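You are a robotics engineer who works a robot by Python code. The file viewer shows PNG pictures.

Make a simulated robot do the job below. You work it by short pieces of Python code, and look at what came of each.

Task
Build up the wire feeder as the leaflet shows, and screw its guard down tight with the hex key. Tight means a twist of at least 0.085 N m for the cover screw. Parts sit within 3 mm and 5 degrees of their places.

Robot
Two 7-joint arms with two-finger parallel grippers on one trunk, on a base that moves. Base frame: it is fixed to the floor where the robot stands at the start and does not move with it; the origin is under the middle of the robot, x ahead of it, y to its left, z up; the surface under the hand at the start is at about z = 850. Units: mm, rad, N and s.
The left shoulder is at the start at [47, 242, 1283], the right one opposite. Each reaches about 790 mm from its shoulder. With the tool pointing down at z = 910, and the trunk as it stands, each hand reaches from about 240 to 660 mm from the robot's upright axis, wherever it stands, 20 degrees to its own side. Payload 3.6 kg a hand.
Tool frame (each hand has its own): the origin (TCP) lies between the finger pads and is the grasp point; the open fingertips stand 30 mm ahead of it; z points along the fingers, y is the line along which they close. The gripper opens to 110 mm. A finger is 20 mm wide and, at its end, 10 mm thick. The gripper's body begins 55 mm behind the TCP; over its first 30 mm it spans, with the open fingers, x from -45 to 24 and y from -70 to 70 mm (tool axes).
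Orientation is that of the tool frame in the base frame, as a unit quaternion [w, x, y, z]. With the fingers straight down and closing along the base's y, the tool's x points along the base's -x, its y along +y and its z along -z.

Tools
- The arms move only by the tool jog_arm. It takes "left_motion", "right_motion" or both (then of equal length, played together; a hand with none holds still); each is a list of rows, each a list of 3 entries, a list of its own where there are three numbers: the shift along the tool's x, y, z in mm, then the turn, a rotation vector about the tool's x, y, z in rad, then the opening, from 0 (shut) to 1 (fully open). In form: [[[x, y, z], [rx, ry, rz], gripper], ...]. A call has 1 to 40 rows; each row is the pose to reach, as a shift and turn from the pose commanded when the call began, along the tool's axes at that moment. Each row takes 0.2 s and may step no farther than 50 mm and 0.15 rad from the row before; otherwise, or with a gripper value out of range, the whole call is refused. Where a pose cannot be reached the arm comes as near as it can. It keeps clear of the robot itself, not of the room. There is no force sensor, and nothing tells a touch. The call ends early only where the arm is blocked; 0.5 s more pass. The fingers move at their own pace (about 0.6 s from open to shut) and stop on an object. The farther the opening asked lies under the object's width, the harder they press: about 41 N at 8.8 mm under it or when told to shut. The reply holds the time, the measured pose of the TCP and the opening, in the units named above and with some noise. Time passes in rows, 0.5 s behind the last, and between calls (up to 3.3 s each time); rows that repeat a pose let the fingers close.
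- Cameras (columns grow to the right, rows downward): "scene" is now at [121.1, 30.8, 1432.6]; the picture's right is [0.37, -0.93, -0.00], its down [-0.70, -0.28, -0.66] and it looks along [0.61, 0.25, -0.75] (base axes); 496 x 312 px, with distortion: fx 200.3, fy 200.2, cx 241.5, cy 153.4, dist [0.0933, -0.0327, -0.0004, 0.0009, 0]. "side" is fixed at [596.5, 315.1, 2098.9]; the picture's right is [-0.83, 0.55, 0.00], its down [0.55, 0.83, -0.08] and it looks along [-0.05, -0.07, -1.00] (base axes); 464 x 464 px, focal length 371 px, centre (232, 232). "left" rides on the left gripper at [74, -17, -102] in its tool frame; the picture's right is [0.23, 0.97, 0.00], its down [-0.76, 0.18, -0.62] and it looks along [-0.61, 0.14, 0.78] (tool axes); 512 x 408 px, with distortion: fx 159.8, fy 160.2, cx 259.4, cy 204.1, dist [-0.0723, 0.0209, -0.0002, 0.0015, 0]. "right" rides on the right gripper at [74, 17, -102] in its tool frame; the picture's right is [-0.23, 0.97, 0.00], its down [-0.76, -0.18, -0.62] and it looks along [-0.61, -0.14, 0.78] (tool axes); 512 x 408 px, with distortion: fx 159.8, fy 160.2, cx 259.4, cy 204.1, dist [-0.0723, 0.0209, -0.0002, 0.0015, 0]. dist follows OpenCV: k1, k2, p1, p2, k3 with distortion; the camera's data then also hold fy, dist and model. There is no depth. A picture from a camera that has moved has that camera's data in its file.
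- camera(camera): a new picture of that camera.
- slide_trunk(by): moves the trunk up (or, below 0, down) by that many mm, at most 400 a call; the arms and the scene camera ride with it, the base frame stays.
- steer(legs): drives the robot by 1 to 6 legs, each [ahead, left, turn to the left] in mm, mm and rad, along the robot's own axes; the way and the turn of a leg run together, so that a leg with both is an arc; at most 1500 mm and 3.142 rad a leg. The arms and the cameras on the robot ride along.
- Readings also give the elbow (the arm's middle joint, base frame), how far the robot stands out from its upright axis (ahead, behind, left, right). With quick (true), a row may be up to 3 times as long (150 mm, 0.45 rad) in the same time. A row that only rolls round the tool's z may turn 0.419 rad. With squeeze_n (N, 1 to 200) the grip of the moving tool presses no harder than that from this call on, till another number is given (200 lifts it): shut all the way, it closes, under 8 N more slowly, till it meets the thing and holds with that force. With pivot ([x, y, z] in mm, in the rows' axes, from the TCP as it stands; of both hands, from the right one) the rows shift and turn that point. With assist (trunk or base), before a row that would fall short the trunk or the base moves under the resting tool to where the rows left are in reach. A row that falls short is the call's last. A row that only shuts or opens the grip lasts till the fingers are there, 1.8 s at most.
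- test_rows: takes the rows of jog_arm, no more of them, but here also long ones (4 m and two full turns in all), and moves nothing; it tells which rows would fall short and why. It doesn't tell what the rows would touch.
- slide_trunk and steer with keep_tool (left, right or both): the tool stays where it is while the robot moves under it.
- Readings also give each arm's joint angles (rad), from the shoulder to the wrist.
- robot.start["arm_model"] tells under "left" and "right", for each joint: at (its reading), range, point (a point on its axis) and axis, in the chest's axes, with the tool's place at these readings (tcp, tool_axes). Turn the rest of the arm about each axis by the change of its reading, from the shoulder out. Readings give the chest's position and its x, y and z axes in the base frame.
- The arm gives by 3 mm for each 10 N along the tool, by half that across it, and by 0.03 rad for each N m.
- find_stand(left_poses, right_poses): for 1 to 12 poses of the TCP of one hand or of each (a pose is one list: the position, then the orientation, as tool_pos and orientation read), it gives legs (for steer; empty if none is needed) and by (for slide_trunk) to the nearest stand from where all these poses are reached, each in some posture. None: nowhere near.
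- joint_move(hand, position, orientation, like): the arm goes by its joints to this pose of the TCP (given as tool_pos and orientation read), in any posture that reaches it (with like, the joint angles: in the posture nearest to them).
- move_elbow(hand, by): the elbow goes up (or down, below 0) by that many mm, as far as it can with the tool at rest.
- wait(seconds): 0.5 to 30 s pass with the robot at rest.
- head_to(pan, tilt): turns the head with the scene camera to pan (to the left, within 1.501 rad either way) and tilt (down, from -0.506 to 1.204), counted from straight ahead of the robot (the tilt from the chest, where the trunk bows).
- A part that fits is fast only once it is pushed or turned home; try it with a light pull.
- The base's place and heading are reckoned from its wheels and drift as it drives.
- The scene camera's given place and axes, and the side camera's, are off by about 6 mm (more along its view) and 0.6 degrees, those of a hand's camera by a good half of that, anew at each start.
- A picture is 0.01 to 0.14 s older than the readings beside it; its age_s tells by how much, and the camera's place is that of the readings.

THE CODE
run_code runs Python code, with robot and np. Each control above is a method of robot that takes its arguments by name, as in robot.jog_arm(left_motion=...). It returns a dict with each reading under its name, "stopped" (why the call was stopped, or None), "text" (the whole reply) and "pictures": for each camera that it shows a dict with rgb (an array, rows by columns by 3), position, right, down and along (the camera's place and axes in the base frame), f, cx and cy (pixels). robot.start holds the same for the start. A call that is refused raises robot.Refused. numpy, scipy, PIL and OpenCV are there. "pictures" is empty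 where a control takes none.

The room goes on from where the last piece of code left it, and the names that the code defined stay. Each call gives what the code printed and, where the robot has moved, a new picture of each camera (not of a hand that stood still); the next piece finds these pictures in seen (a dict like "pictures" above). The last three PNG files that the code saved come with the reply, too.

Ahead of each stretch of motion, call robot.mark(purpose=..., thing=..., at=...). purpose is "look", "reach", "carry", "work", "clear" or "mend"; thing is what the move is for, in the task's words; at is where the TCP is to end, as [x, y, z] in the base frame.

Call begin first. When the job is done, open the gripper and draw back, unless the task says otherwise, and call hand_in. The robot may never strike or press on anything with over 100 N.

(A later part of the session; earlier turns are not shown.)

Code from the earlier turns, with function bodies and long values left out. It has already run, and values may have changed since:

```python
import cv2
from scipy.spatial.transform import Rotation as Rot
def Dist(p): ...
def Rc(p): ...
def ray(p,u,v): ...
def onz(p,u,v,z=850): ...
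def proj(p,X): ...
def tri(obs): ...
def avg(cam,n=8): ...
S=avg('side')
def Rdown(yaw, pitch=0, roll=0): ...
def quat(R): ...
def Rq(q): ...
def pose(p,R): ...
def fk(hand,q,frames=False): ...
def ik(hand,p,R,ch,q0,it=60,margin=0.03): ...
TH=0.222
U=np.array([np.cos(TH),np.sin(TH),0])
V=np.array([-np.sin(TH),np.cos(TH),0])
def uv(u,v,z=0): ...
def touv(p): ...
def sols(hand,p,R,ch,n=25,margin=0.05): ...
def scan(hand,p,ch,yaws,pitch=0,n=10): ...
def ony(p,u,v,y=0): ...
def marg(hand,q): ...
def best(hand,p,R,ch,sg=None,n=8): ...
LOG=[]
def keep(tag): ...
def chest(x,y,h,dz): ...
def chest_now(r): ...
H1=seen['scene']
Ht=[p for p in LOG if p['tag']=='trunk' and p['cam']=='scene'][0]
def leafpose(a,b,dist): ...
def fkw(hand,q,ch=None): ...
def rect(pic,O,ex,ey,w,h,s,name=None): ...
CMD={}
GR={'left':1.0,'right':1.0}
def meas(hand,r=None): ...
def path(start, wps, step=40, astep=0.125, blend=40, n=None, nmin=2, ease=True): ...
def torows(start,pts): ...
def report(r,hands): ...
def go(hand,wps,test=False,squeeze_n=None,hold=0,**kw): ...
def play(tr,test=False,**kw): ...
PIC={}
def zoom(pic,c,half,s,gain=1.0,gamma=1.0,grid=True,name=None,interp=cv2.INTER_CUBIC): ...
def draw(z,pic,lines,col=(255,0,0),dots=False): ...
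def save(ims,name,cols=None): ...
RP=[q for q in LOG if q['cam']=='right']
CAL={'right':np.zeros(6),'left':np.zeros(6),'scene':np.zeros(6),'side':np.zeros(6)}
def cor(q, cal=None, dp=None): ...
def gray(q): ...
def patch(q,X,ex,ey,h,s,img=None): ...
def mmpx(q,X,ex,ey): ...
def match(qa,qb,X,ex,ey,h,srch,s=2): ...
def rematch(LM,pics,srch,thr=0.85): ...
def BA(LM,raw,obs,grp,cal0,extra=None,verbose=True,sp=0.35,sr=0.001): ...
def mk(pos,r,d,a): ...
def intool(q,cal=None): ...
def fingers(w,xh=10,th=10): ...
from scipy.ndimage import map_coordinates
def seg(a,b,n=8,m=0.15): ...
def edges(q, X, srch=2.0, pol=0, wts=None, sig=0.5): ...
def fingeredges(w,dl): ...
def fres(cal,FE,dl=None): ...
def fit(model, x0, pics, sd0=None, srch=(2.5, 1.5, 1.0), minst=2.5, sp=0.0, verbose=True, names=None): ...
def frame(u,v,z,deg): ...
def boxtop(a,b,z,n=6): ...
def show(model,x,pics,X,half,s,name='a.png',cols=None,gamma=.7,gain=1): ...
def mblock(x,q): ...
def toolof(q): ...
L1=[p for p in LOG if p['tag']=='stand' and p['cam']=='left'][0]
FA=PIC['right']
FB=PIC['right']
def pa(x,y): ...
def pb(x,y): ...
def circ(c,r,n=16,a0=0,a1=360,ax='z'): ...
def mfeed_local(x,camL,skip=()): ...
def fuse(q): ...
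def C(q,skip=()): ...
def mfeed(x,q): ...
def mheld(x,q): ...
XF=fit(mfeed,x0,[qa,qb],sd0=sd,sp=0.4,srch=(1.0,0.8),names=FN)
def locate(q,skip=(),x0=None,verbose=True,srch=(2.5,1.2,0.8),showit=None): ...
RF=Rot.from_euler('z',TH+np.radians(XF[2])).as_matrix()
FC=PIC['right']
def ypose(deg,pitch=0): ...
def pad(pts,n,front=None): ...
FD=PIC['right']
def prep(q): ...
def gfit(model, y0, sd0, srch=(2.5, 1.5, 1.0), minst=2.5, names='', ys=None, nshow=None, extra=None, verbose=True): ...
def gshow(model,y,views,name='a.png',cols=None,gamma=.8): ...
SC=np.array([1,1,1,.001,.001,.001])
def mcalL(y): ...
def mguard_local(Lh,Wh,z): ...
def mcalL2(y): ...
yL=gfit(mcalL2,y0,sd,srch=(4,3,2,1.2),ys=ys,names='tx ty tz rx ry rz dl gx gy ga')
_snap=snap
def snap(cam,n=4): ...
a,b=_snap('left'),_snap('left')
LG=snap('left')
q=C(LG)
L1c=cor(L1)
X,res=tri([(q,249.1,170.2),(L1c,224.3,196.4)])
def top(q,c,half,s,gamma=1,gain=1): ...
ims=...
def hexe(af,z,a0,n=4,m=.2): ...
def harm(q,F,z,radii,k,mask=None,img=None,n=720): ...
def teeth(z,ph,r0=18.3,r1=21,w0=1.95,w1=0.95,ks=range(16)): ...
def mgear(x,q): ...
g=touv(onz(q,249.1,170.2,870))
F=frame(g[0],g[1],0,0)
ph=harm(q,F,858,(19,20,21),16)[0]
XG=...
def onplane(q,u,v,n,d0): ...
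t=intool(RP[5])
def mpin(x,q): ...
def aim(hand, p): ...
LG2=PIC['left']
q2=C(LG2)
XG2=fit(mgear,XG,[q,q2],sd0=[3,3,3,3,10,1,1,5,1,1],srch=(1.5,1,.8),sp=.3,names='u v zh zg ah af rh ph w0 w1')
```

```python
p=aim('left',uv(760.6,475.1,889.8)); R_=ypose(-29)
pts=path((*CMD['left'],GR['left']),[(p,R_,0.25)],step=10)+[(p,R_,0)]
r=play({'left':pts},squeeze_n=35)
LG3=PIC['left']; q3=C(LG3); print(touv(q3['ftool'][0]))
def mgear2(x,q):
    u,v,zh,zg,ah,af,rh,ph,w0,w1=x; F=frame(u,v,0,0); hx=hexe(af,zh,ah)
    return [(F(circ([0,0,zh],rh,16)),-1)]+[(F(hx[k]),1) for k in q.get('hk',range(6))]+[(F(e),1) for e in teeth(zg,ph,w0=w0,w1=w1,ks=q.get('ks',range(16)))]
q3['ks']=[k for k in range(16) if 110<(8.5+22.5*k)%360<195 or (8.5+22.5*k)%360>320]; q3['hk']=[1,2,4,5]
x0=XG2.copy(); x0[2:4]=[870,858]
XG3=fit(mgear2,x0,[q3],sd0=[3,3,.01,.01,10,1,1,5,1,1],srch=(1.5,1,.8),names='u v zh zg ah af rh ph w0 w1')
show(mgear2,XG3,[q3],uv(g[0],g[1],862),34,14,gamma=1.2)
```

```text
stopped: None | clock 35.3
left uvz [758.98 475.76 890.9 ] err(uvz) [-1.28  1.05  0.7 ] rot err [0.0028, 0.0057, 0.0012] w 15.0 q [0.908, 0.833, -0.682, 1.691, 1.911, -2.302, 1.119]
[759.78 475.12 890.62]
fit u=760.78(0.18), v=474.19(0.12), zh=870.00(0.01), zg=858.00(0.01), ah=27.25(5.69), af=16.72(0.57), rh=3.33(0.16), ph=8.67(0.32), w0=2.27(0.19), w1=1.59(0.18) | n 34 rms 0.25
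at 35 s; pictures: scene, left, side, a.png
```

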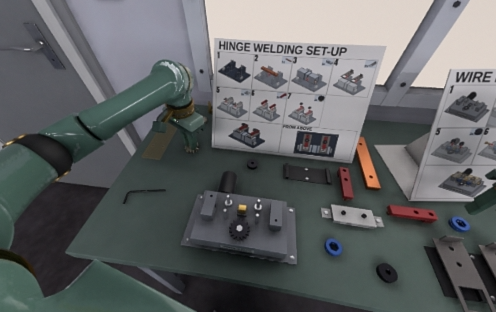

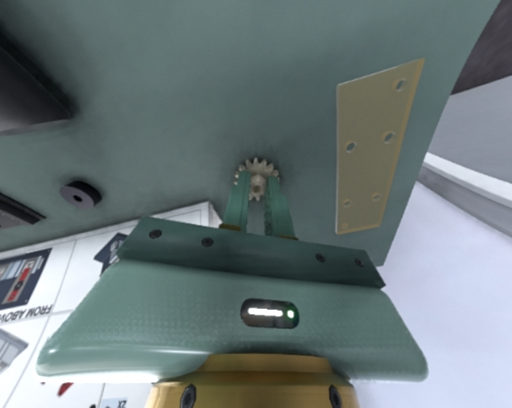

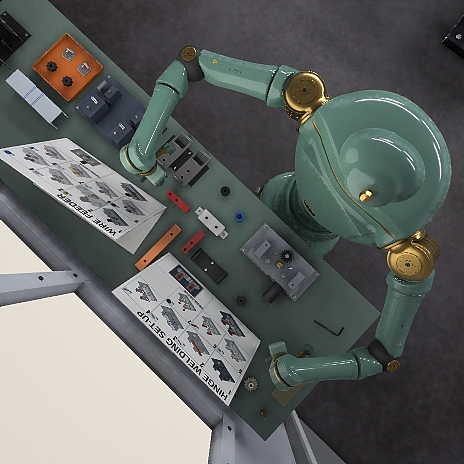

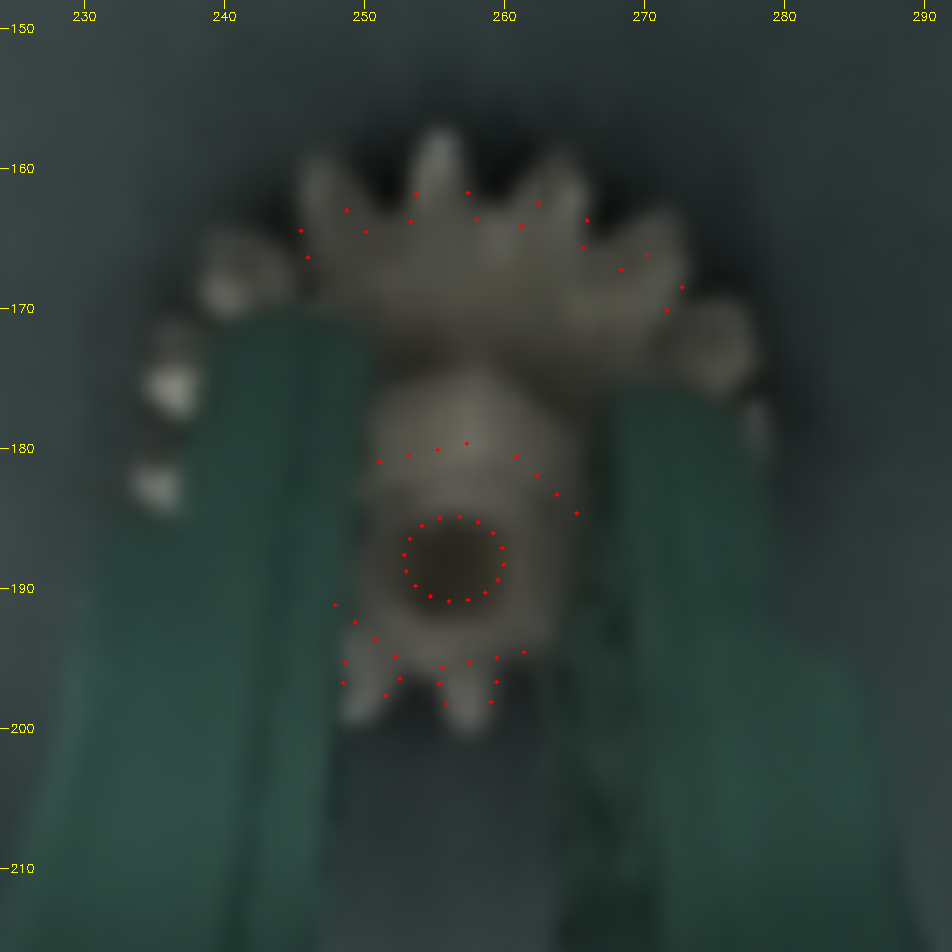

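```python
_edges=edges
def edges(q,X,srch=2.0,pol=0,wts=None,sig=0.5):
    e,nr,st=_edges(q,X,srch,pol,wts,sig); pp=proj(q,X); Hh,Ww=q['rgb'].shape[:2]
    ok=(pp[:,0]>3)&(pp[:,0]<Ww-4)&(pp[:,1]>3)&(pp[:,1]<Hh-4)&((np.atleast_2d(X)-q['position'])@q['along']>10)
    if q.get('mask') is not None:
        ij=np.clip(np.round(pp),0,[Ww-1,Hh-1]).astype(int); ok&=q['mask'][ij[:,1],ij[:,0]]==0
    return e,nr,st*ok
def box(x,y,z): return np.array([[a,b,c] for a in x for b in y for c in z],float)
BODY={'right':[(143,246),(368,210),(397,228),(470,350),(470,408),(85,408),(85,350),(128,278)],'left':[(143,215),(368,245),(387,285),(432,365),(432,408),(33,408),(33,360),(108,243)]}
def gmask(q,held=(),dil=2):
    t=intool(q); m=np.zeros(q['rgb'].shape[:2],np.uint8); w=q['w']/2+.6; hs=list(held)
    for s in(1,-1): hs+=[box([-10,10],[s*w,s*(w+10)],[0,30]),box([-10,10],[s*w,s*(w+15.5)],[-55,0])]
    for h in hs: cv2.fillConvexPoly(m,cv2.convexHull(np.round(proj(t,h)).astype(np.int32)),1)
    cv2.fillPoly(m,[np.array(BODY[q['cam']],np.int32)],1)
    return cv2.dilate(m,np.ones((2*dil+1,2*dil+1),np.uint8)) if dil else m
def cyl(r,z0,z1,c=(0,0)): return np.r_[circ([c[0],c[1],z0],r,24),circ([c[0],c[1],z1],r,24)]
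def loc2(q,held=(),skip=('ro','ri','col','bore'),**kw):
    q=dict(q); q['mask']=gmask(q,held); return locate(q,skip,**kw)
def fw(x,y,z): return frame(XF[0],XF[1],0,XF[2])([x,y,z])[0]
gy=-29+0.55+XF[2]
robot.mark(purpose="carry",thing="first gear",at=fw(-16.5,-34,930.6).tolist())
off=Rot.from_euler('z',TH+np.radians(gy)).as_matrix()@np.array([1.3,-0.2,0])
r=go('left',[(uv(752,478,975),ypose(-29),0),(uv(600,330,995),ypose(gy),0),(fw(-16.5,-34,990)-off,ypose(gy),0),(fw(-16.5,-34,973)-off,ypose(gy),0)],blend=45)
HG=[cyl(23,32,41,(-1.3,0))]
loc,Rl,y=loc2(PIC['left'],HG,showit='a.png',srch=(3,1.5,1))
t=intool(PIC['left']); save([zoom(t,(257,178),34,14,gamma=.8)],'b.png')
```

```text
stopped: None | clock 38.3
left uvz [534.12 249.83 973.1 ] err(uvz) [-1.49  0.75  0.1 ] rot err [-0.0017, 0.0023, 0.0014] w 15.0 q [1.442, 0.421, -1.339, 2.257, 2.276, -2.295, 2.361]
fit u=552.99(0.14), v=280.15(0.10), a=0.11(0.06), dz=-0.10(0.22) | n 92 rms 0.23 
  tool in feeder frame [-19.18 -31.13 973.85] tilt [-2.63 -0.26] yaw -28.37
at 38 s; pictures: scene, left, side, a.png, b.png
```

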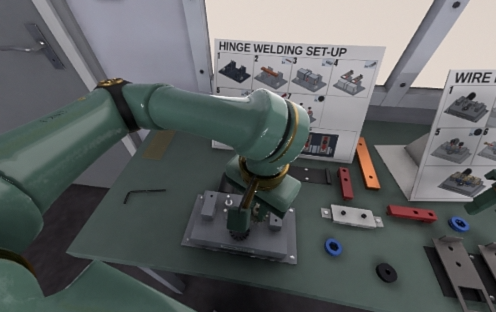

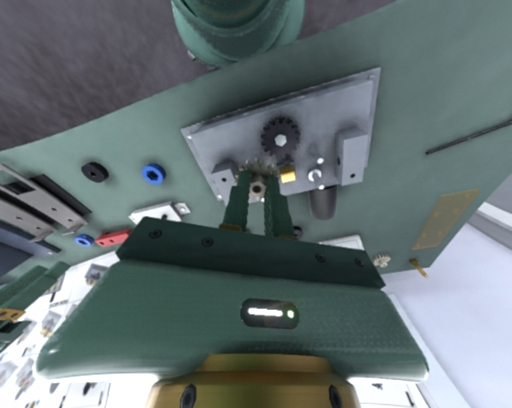

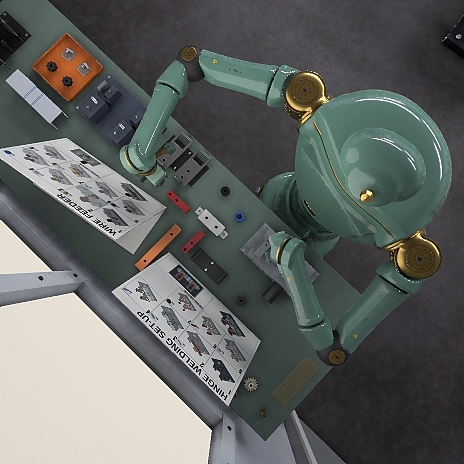

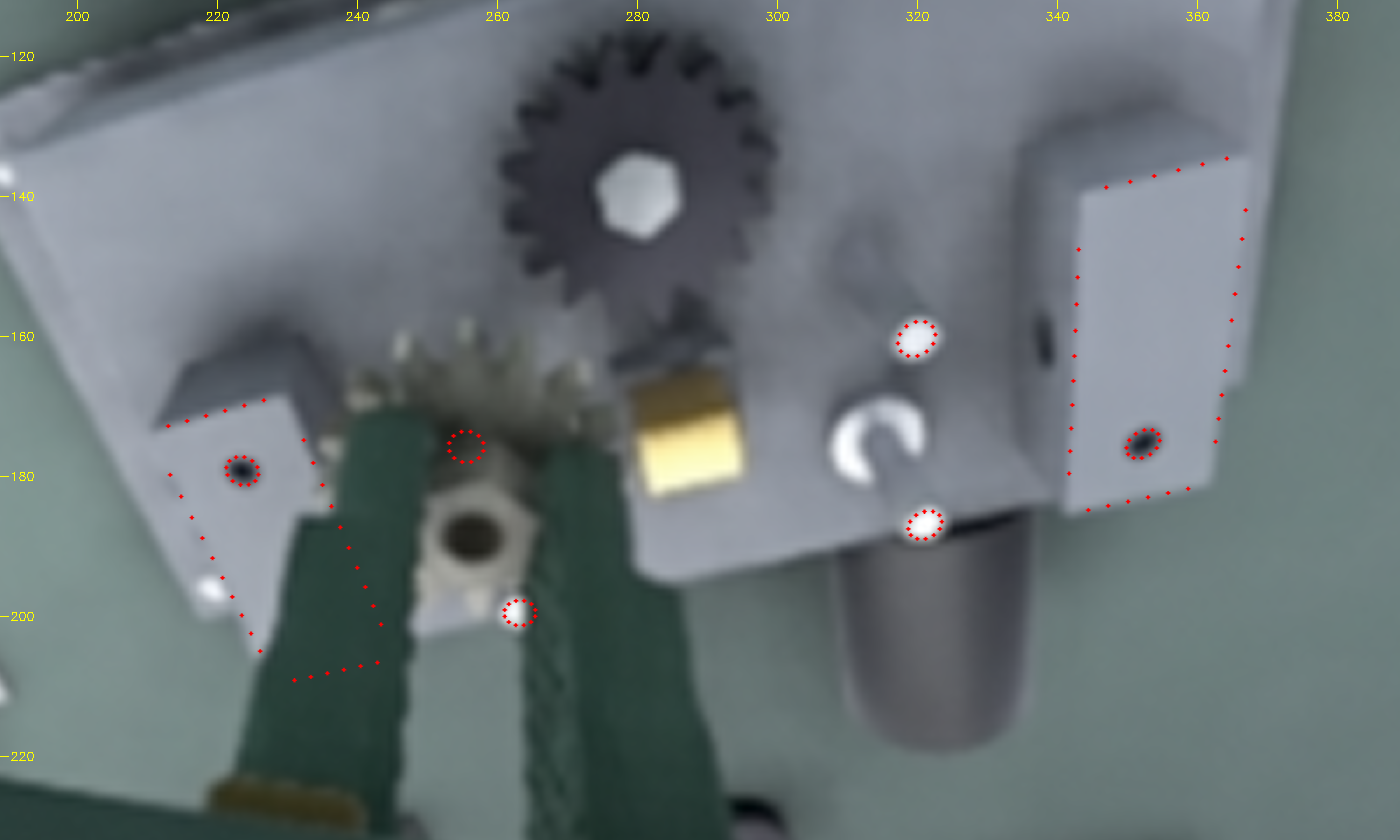

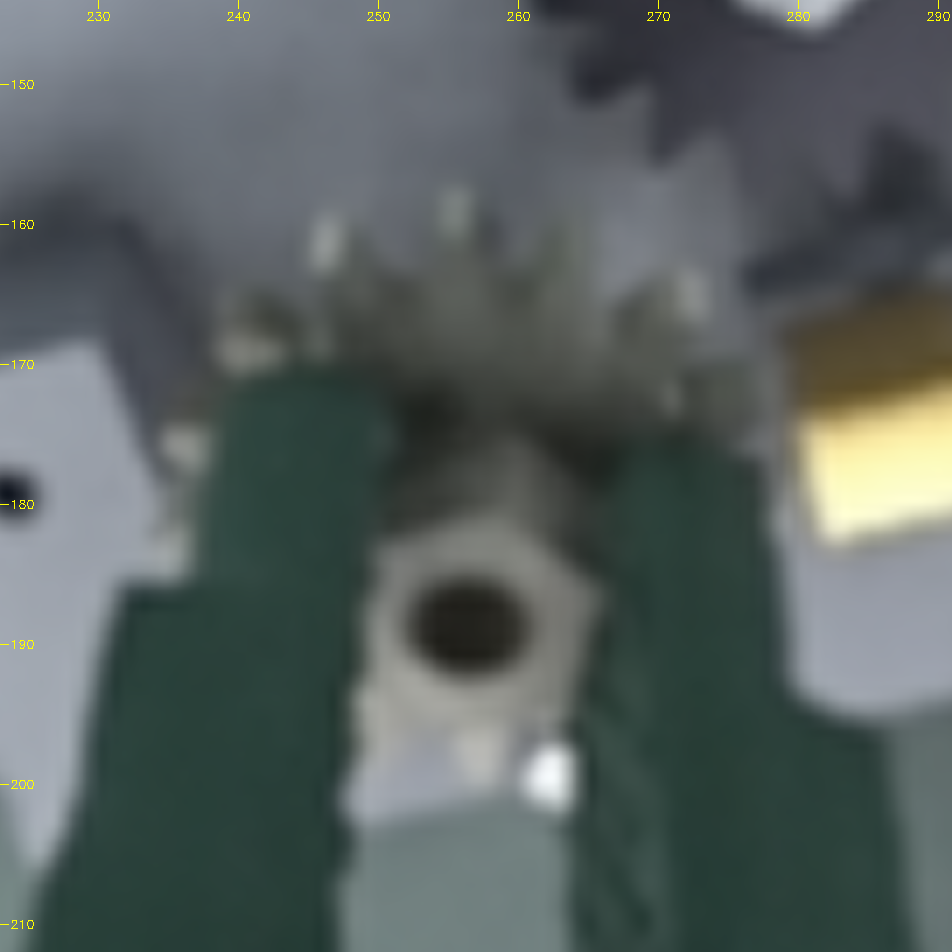

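```python
def heldhole(q,z,r0=4,x0=(0,0),pol=-1,wts=None):
    t=intool(q); t['mask']=None
    m=lambda x,qq:[(circ([x[0],x[1],z],x[2],20)[::-1],pol,wts)]
    return fit(m,[x0[0],x0[1],r0],[t],srch=(2,1,.8),names='x y r')
hh=heldhole(PIC['left'],20.6,x0=(-1.3,0))
def servo(hand,loc,Rl,ptool,target,Rt=None):
    # command that brings the tool point ptool to target (feeder frame); Rt: wanted tool turn in the feeder frame
    Rt=Rl if Rt is None else Rt
    d=np.array(target)-Rt@np.array(ptool)-loc; p0,R0=CMD[hand]
    Rn=RF@Rt@Rl.T@RF.T@R0
    print('  move by',d,'turn',Rot.from_matrix(Rt@Rl.T).as_rotvec()*1000)
    return p0+RF@d,Rn
PG=[hh[0],hh[1],40.6]
print('gear bottom at',loc+Rl@PG)
p,R_=servo('left',loc,Rl,PG,[-16.5,-34,927.5],Rdown(np.radians(-28.3)))
r=go('left',[(p,R_,0)],step=4,nmin=3)
loc,Rl,y=loc2(PIC['left'],HG); print('gear bottom at',loc+Rl@PG)
```

```text
fit x=-2.43(0.10), y=-0.11(0.09), r=4.04(0.07) | n 20 rms 0.05 
gear bottom at [-17.2  -32.38 933.24]
  move by [ 0.59 -1.63 -5.75] turn [ 0.26 -2.63  1.17]
stopped: None | clock 39.3
left uvz [535.21 247.43 966.9 ] err(uvz) [-0.99 -0.03 -0.35] rot err [-0.0006, 0.0045, -0.0017] w 15.0 q [1.424, 0.417, -1.344, 2.243, 2.25, -2.295, 2.346]
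fit u=552.93(0.13), v=280.95(0.09), a=0.04(0.06), dz=-0.28(0.20) | n 88 rms 0.23 
  tool in feeder frame [-17.06 -33.65 967.48] tilt [-2.27  0.8 ] yaw -28.36
gear bottom at [-15.07 -34.86 926.87]
at 39 s; pictures: scene, left, side
```

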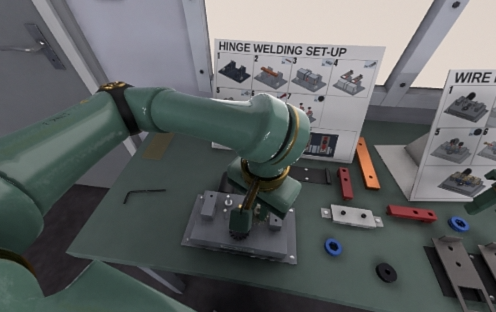

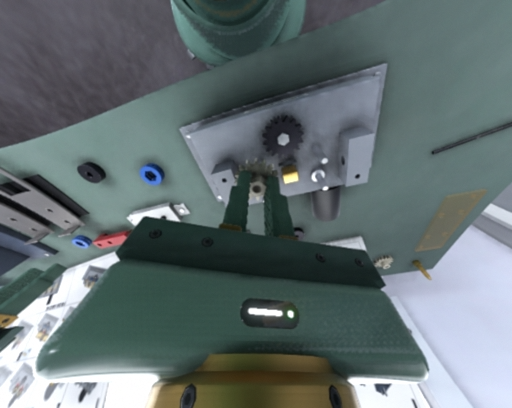

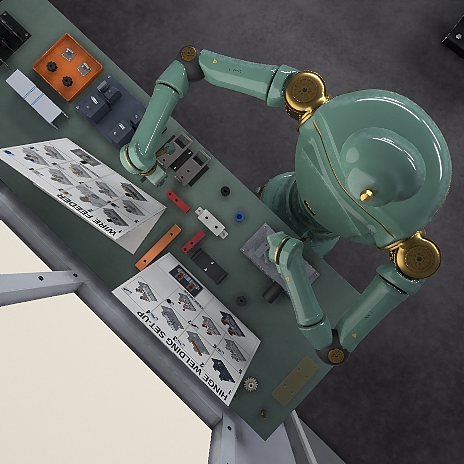

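```python
p,R_=servo('left',loc,Rl,PG,[-16.5,-34,926.7])
r=go('left',[(p,R_,0)],nmin=1)
loc,Rl,y=loc2(PIC['left'],HG); print('gear bottom at',loc+Rl@PG); hh=heldhole(PIC['left'],20.6,x0=hh[:2])
```

```text
move by [-1.43  0.86 -0.17] turn [0. 0. 0.]
stopped: None | clock 39.8
left uvz [535.18 250.92 966.7 ] err(uvz) [ 0.41  2.61 -0.38] rot err [-0.0025, 0.0048, -0.0017] w 15.0 q [1.422, 0.421, -1.344, 2.251, 2.248, -2.293, 2.347]
fit u=553.09(0.13), v=281.35(0.09), a=0.16(0.06), dz=-0.66(0.20) | n 86 rms 0.19 
  tool in feeder frame [-18.03 -31.78 967.04] tilt [-2.58 -1.49] yaw -28.45
gear bottom at [-16.05 -33.09 926.43]
fit x=-2.42(0.10), y=-0.15(0.09), r=4.08(0.07) | n 20 rms 0.05
at 40 s; pictures: scene, side
```

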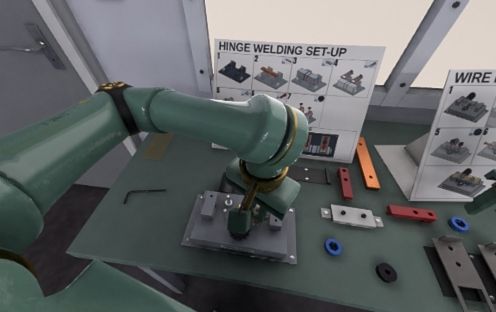

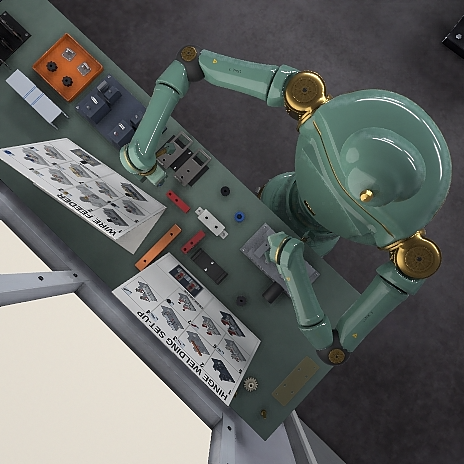

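```python
for hnd in('left','right'):
    D=np.array([np.r_[touv(toolof(q)[0]-q['tool'][0]),Rot.from_matrix(toolof(q)[1]@q['tool'][1].T).as_rotvec()*1000] for q in LOG if q['cam']==hnd and q.get('tool') is not None]); print(hnd,D.mean(0),D.std(0)/1.414)
p0,R_=CMD['left']; dxy=RF@np.array([-0.35,-0.6,0])
r=play({'left':[(p0+dxy+[0,0,dz],R_,0) for dz in(-1.5,-4,-8,-13,-19,-24,-26)]})
loc,Rl,y=loc2(PIC['left'],HG,showit='a.png'); print('gear bottom at',loc+Rl@PG)
```

```text
left [ 0.23 -1.63  0.15 -0.27 -0.02  0.2 ] [0.64 0.56 0.47 0.88 0.44 0.68]
right [ 0.46 -0.1   0.19 -0.15 -0.46  0.26] [0.55 0.52 0.6  0.73 0.72 0.8 ]
stopped: None | clock 41.6
left uvz [534.49 248.31 940.7 ] err(uvz) [ 0.07  0.6  -0.38] rot err [-0.0006, 0.0045, 0.0003] w 15.0 q [1.335, 0.419, -1.353, 2.241, 2.164, -2.311, 2.332]
fit u=552.93(0.11), v=280.28(0.08), a=0.11(0.06), dz=-0.59(0.15) | n 90 rms 0.2 
  tool in feeder frame [-18.53 -33.02 941.13] tilt [-1.22  0.01] yaw -28.32
gear bottom at [-16.49 -34.26 900.53]
at 42 s; pictures: scene, left, side, a.png
```

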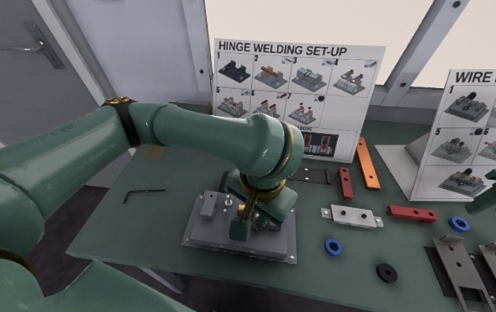

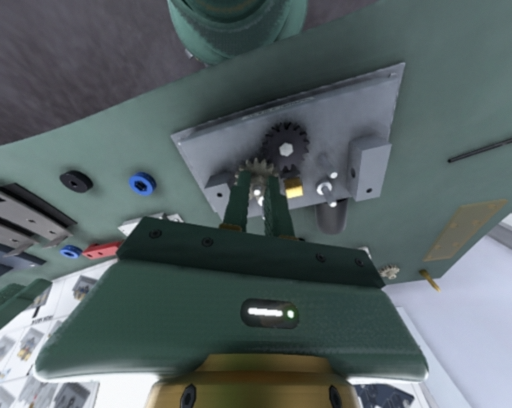

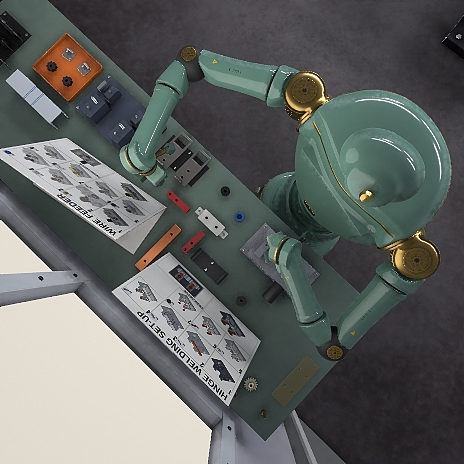

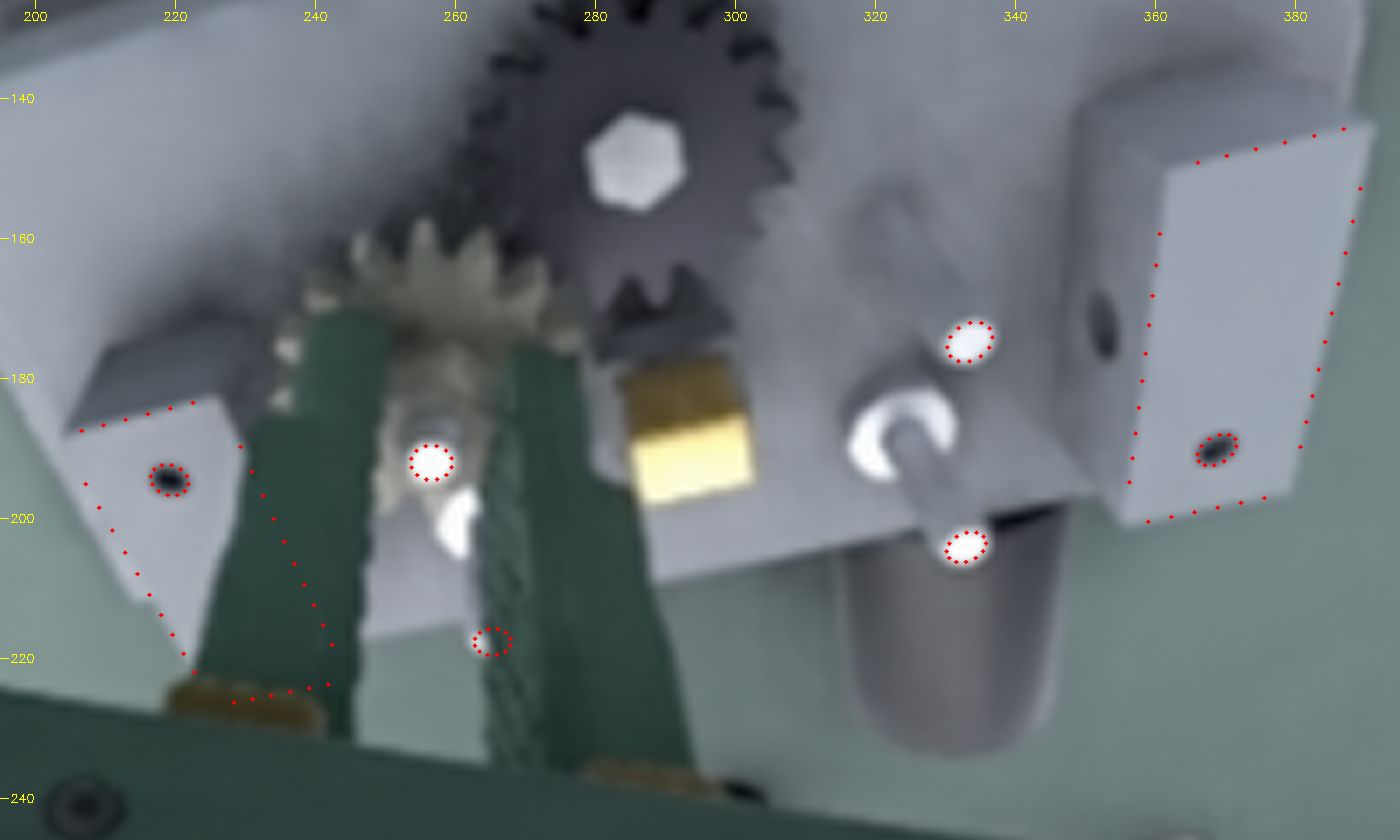

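```python
p0,R_=CMD['left']
r=play({'left':[(p0+[0,0,dz],R_,0) for dz in(-2,-4.5,-8,-11.5)]})
loc,Rl,y=loc2(PIC['left'],HG,showit='a.png'); print('gear bottom at',loc+Rl@PG)
```

```text
stopped: None | clock 42.8
left uvz [534.61 247.46 929.9 ] err(uvz) [ 0.18 -0.25  0.32] rot err [-0.0008, 0.0025, -0.0017] w 15.0 q [1.304, 0.421, -1.361, 2.234, 2.122, -2.309, 2.314]
fit u=552.43(0.10), v=279.68(0.07), a=0.15(0.06), dz=-0.20(0.12) | n 93 rms 0.25 
  tool in feeder frame [-18.43 -32.88 929.86] tilt [0.3  0.64] yaw -28.46
gear bottom at [-16.34 -34.11 889.26]
at 43 s; pictures: scene, left, side, a.png
```

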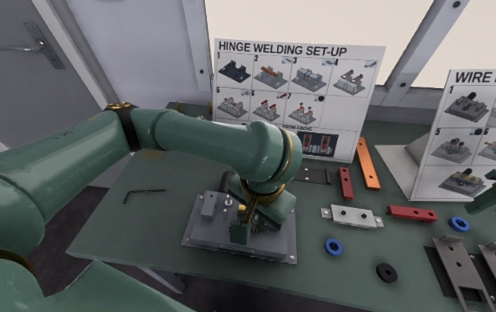

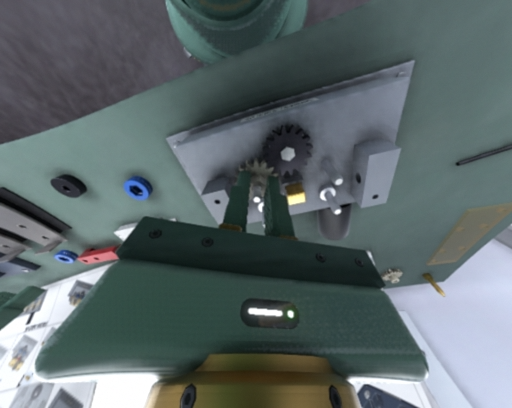

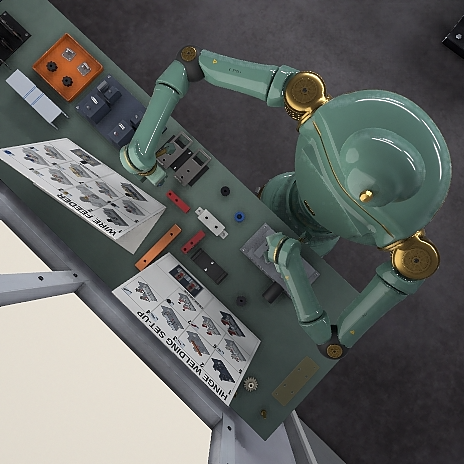

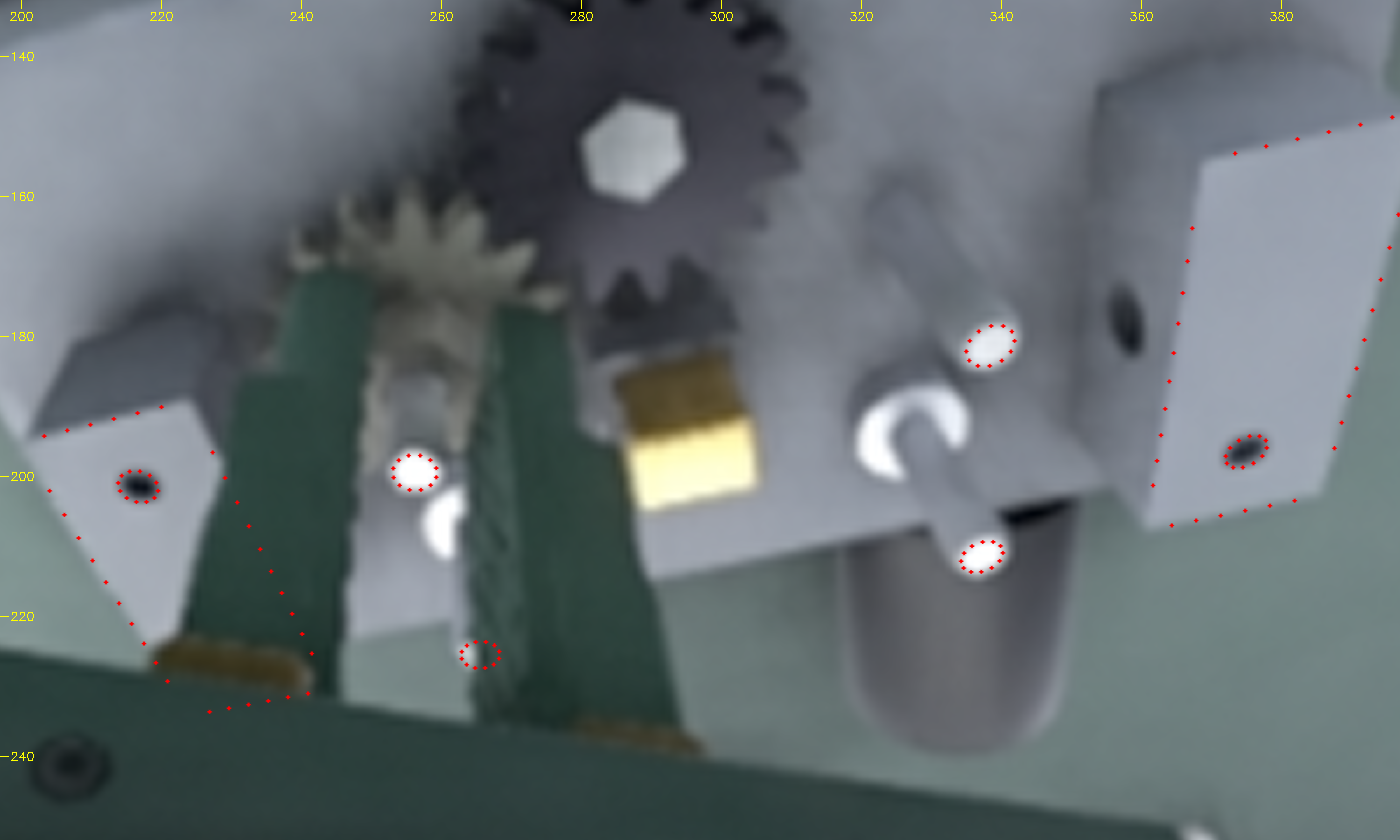

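```python
print('leaf corner',touv(onz(L1c,203.3,195.7)),touv(onz(C(LG),234.2,202.3)),touv(onz(C(LG2),217,189.5)))
q=C(LG); print('back leg foot',[touv(onz(q,*p)) for p in[(245,213),(257,226)]],[touv(onz(L1c,*p)) for p in[(211.5,226)]])
print('top corner',touv(tri([(S,687/3-.33,1217/3-.33),(H1,215.5,39.5),(Ht,153,9)])[0]))
for n,p in dict(A=C(FA),B=C(FD),L=C(PIC['left'])).items(): print(n,touv(p['position']))
zs=[zoom(p,proj(p,uv(915,520,865))[0],(40,30),9,gamma=.7) for p in(C(FA),C(FD),C(LG),H1)]
save(zs,'a.png',2)
```

```text
leaf corner [771.43 411.12 850.  ] [804.77 412.58 850.  ] [775.47 417.99 850.  ]
back leg foot [array([835.17, 414.3 , 850.  ]), array([875.79, 414.71, 850.  ])] [array([890.02, 411.52, 850.  ])]
top corner [ 921.13  418.21 1115.05]
A [ 496.04  221.12 1098.2 ]
B [ 491.69  189.8  1109.01]
L [ 457.54  269.9  1034.66]
at 43 s; pictures: a.png
```

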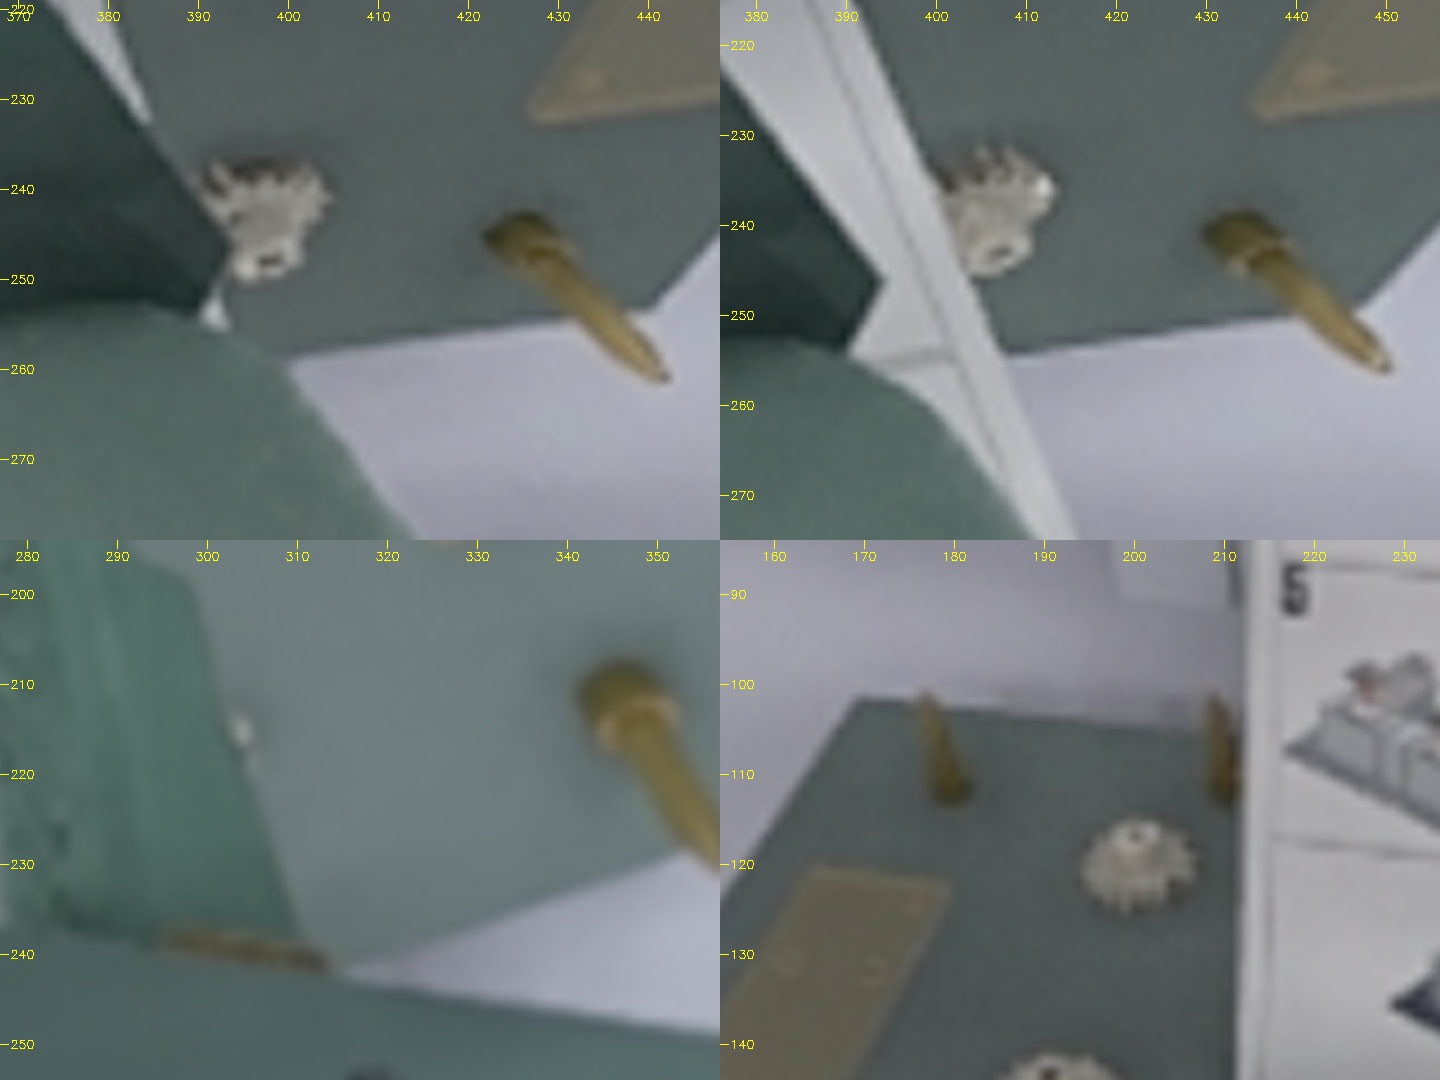

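```python
G2=touv(onz(C(FA),397.5,248,870)); print(G2,touv(onz(C(FD),407,243,870)),touv(onz(H1,200.5,116.5,870)))
p0,R_=CMD['left']
robot.mark(purpose="clear",thing="first gear",at=(p0+[0,0,55]).tolist())
a=[(p0+[0,0,.7],R_,0.215)]
pts=a+path(a[-1],[(p0+[0,0,58],R_,0.215),(uv(600,350,995),ypose(-35),0.3)],blend=22,step=36)
r=play({'left':pts}); FE1=PIC['left']
robot.mark(purpose="reach",thing="second gear",at=uv(G2[0],G2[1],890).tolist())
w=[(uv(740,510,985),ypose(-65),0.3),(uv(G2[0]-3,G2[1]+14,945),ypose(-88),0.3)]
t=go('left',w,test=True,blend=60)
if 'every row' in t['text']: r=go('left',w,blend=60)
q=C(FE1); save([zoom(q,proj(q,fw(-20,-10,900))[0],(60,45),10,gamma=.8)],'a.png')
```

```text
[894.56 483.59 870.  ] [890.88 484.6  870.  ] [901.26 490.59 870.  ]
stopped: None | clock 45.5
left uvz [599.47 348.15 994.9 ] err(uvz) [-0.53 -1.85 -0.1 ] rot err [-0.0032, 0.0047, 0.0047] w 33.1 q [1.381, 0.782, -1.134, 2.281, 2.4, -2.381, 1.951]
every row is in reach
stopped: None | clock 48.4
left uvz [889.25 499.26 944.5 ] err(uvz) [-2.31  1.67 -0.5 ] rot err [-0.0048, 0.0037, 0.0041] w 33.1 q [1.283, 0.525, -0.572, 0.911, 1.655, -2.354, -0.361]
at 48 s; pictures: scene, left, side, a.png
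```

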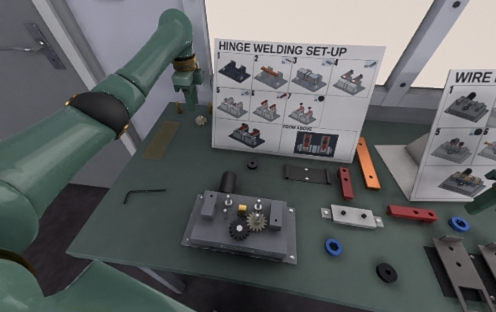

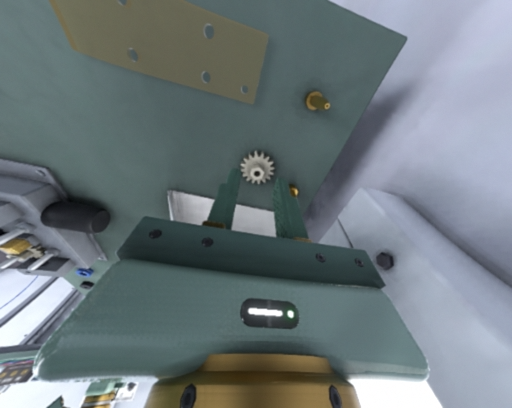

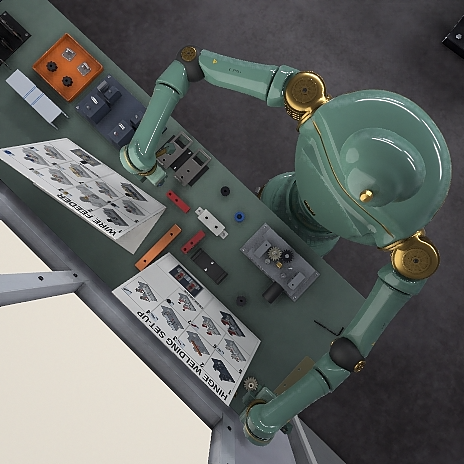

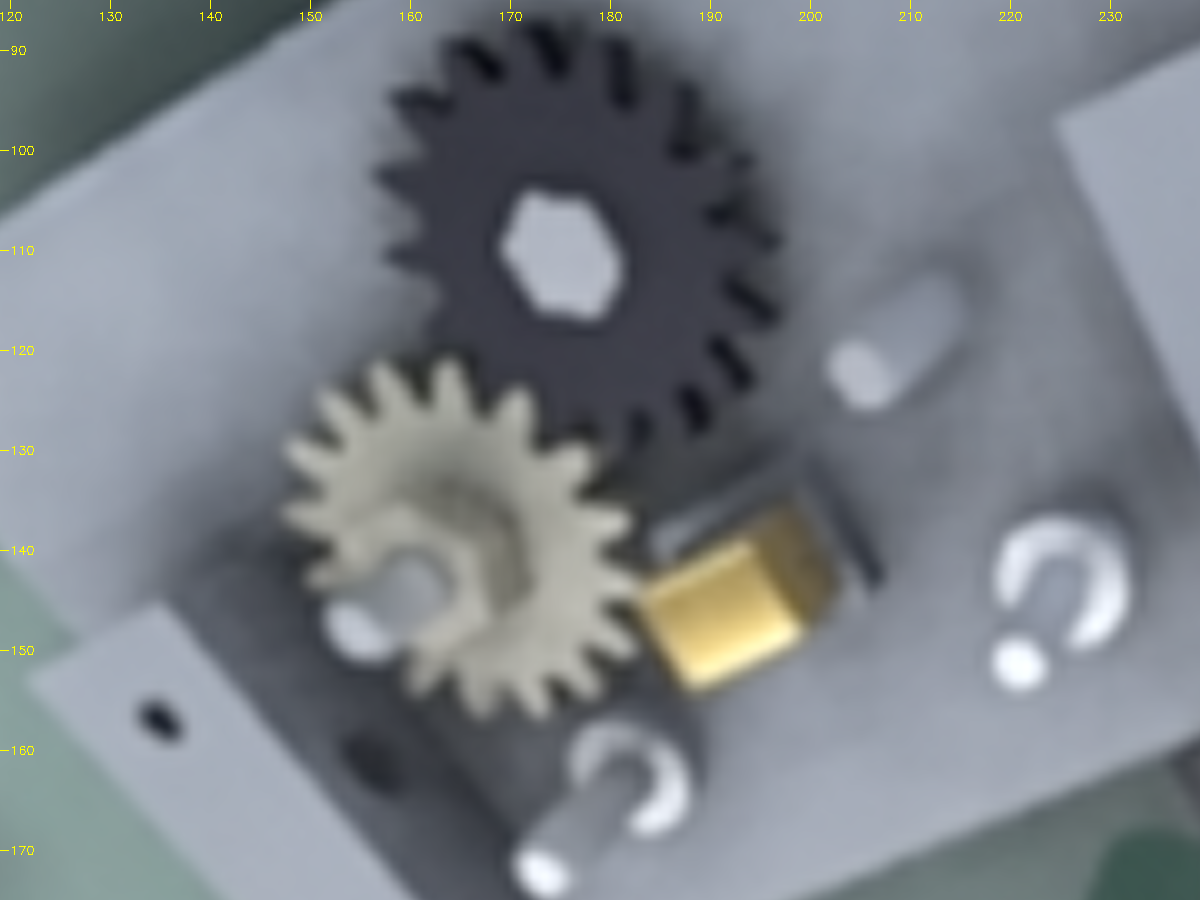

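```python
LH=PIC['left']; q=C(LH); q['mask']=gmask(LH,dil=1)
g=touv(onz(q,256.8,173.5,870)); F=frame(g[0],g[1],0,0); ph=harm(q,F,858,(19,20,21),16)[0]; ah=harm(q,F,870,(8.3,8.8),6)[0]; print(g,ph,ah)
XH=fit(mgear,[g[0],g[1],870,858,ah,16,4,ph,2.1,1.7],[q],sd0=[3,3,.1,.1,10,.3,1,5,1,1],srch=(1.5,1,.8),names='u v zh zg ah af rh ph w0 w1')
z1=draw(zoom(q,proj(q,uv(g[0],g[1],862))[0],22,16,gamma=1.2),q,[c[0] for c in mgear(XH,q)],dots=True)
save([z1,top(q,[g[0],g[1],870],32,11,1.3),zoom(q,(318,102),22,16),zoom(q,(292,192),22,16)],'a.png',2)
print('leaf',touv(onz(q,167.5,189.5)),touv(onz(q,205,197)),touv(onz(q,255,207.5)))
c=C(FE1); F=frame(XF[0],XF[1],0,XF[2]); loc,Rl,y=loc2(FE1); Ff=frame(y[0],y[1],y[3],y[2])
print('gear1 phase',harm(c,lambda P:Ff(P+[-16.5,-34,0]),898,(19,20,21),16),'hex',harm(c,lambda P:Ff(P+[-16.5,-34,0]),910,(8.3,8.8),6))
```

```text
[891.48 483.75 870.  ] -2.7430751079275724 27.028213305485576
fit u=891.28(0.06), v=484.07(0.08), zh=870.05(0.11), zg=857.96(0.11), ah=26.24(2.65), af=16.12(0.17), rh=3.66(0.10), ph=-2.76(0.17), w0=2.15(0.10), w1=1.69(0.10) | n 101 rms 0.15 
leaf [768.14 411.52 850.  ] [825.88 412.61 850.  ] [906.65 412.98 850.  ]
fit u=552.52(0.06), v=281.18(0.10), a=0.17(0.05), dz=-0.38(0.16) | n 131 rms 0.22 
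  tool in feeder frame [ 46.7   66.16 994.73] tilt [-4.8 -1.1] yaw -34.91
gear1 phase (np.float64(9.36184797836459), np.float64(44.95206776478125)) hex (np.float64(-23.99905076600834), np.float64(10.102383321265254))
at 48 s; pictures: a.png
```

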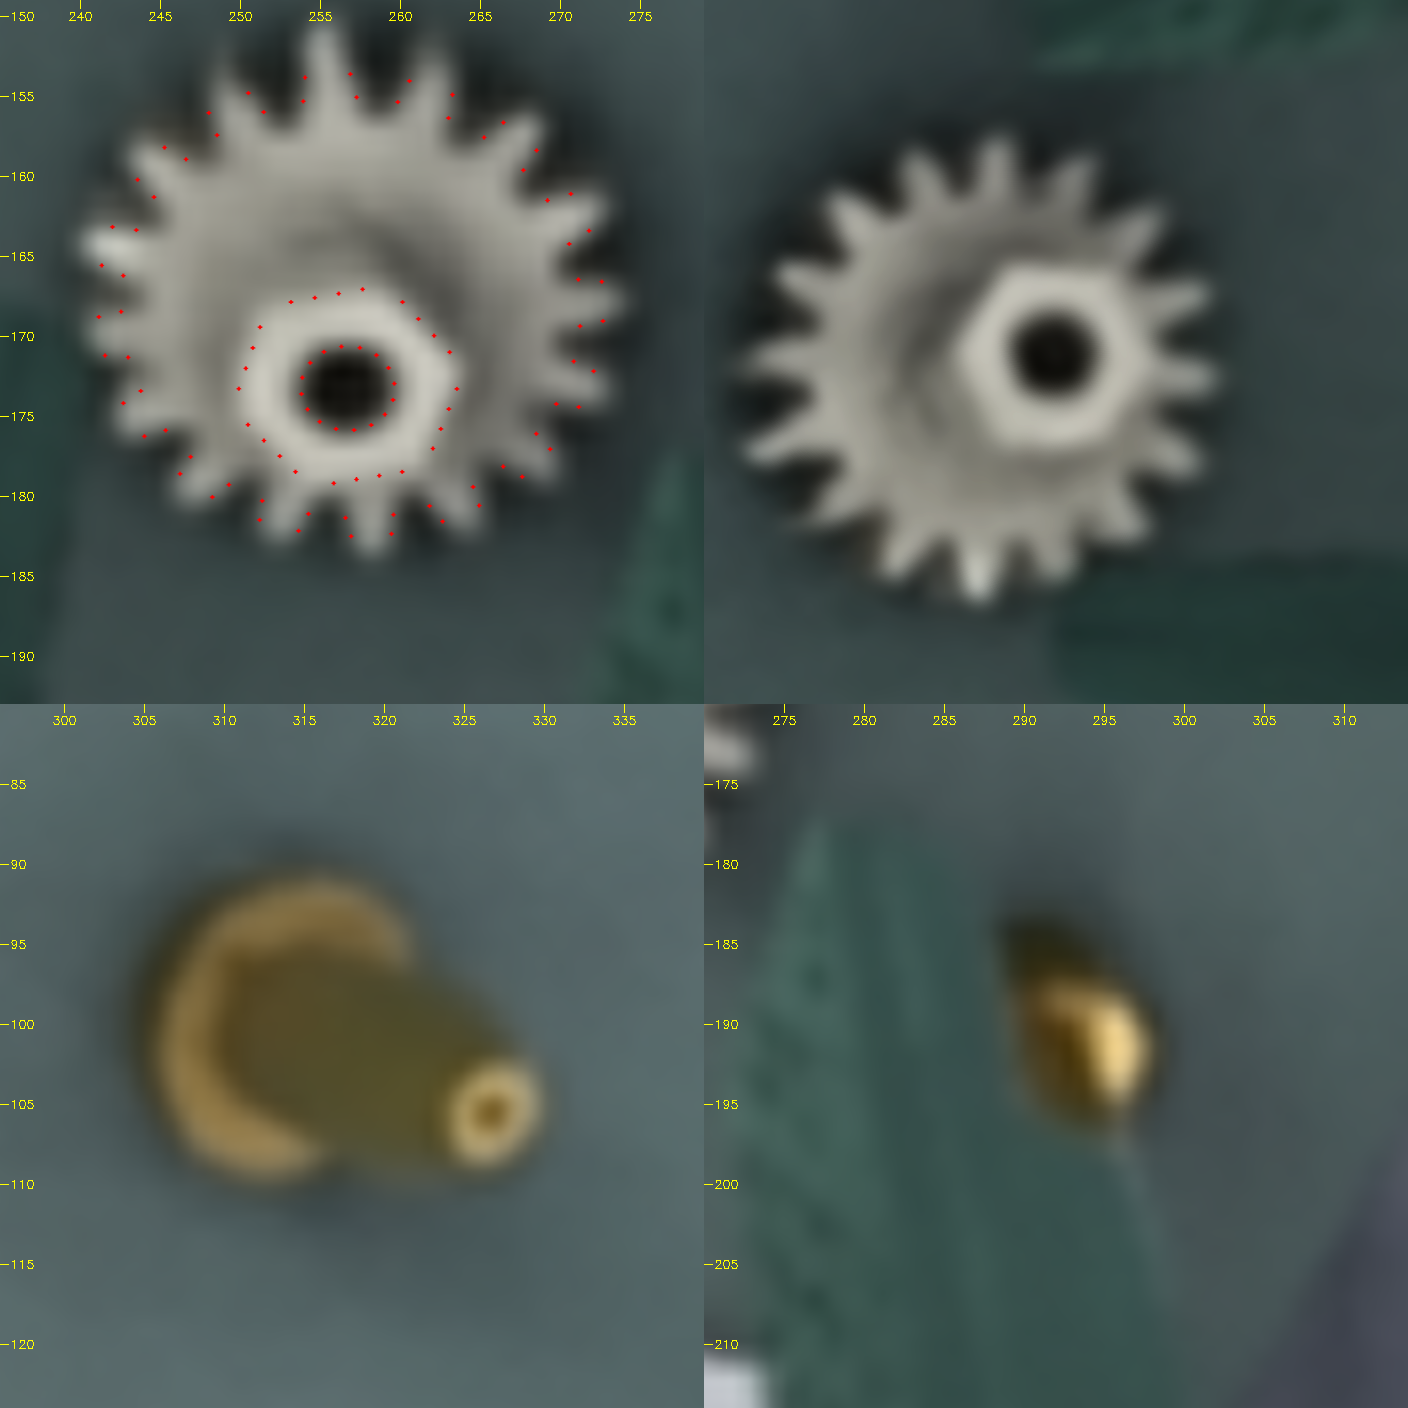

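```python
R_=ypose(-92.8)
p=aim('left',uv(891.3,484.3,889.8))
pts=path((*CMD['left'],GR['left']),[(p+[0,0,28],R_,0.28),(p,R_,0.25)],step=16,blend=12)+[(p,R_,0)]
r=play({'left':pts},squeeze_n=35)
LH2=PIC['left']; q=C(LH2); print(touv(q['ftool'][0]))
hh=heldhole(LH2,q['ftool'][0][2]-870)
t=intool(LH2); save([zoom(t,(257,178),34,14,gamma=.8)],'b.png')
```

```text
stopped: None | clock 50.8
left uvz [894.46 484.65 891.2 ] err(uvz) [0.59 1.5  1.08] rot err [-0.0033, 0.0054, -0.0046] w 15.1 q [1.236, 0.469, -0.595, 0.813, 1.491, -2.143, -0.6]
[893.96 483.64 891.16]
fit x=-0.28(0.11), y=-0.36(0.13), r=3.97(0.09) | n 18 rms 0.22
at 51 s; pictures: scene, left, side, b.png
```

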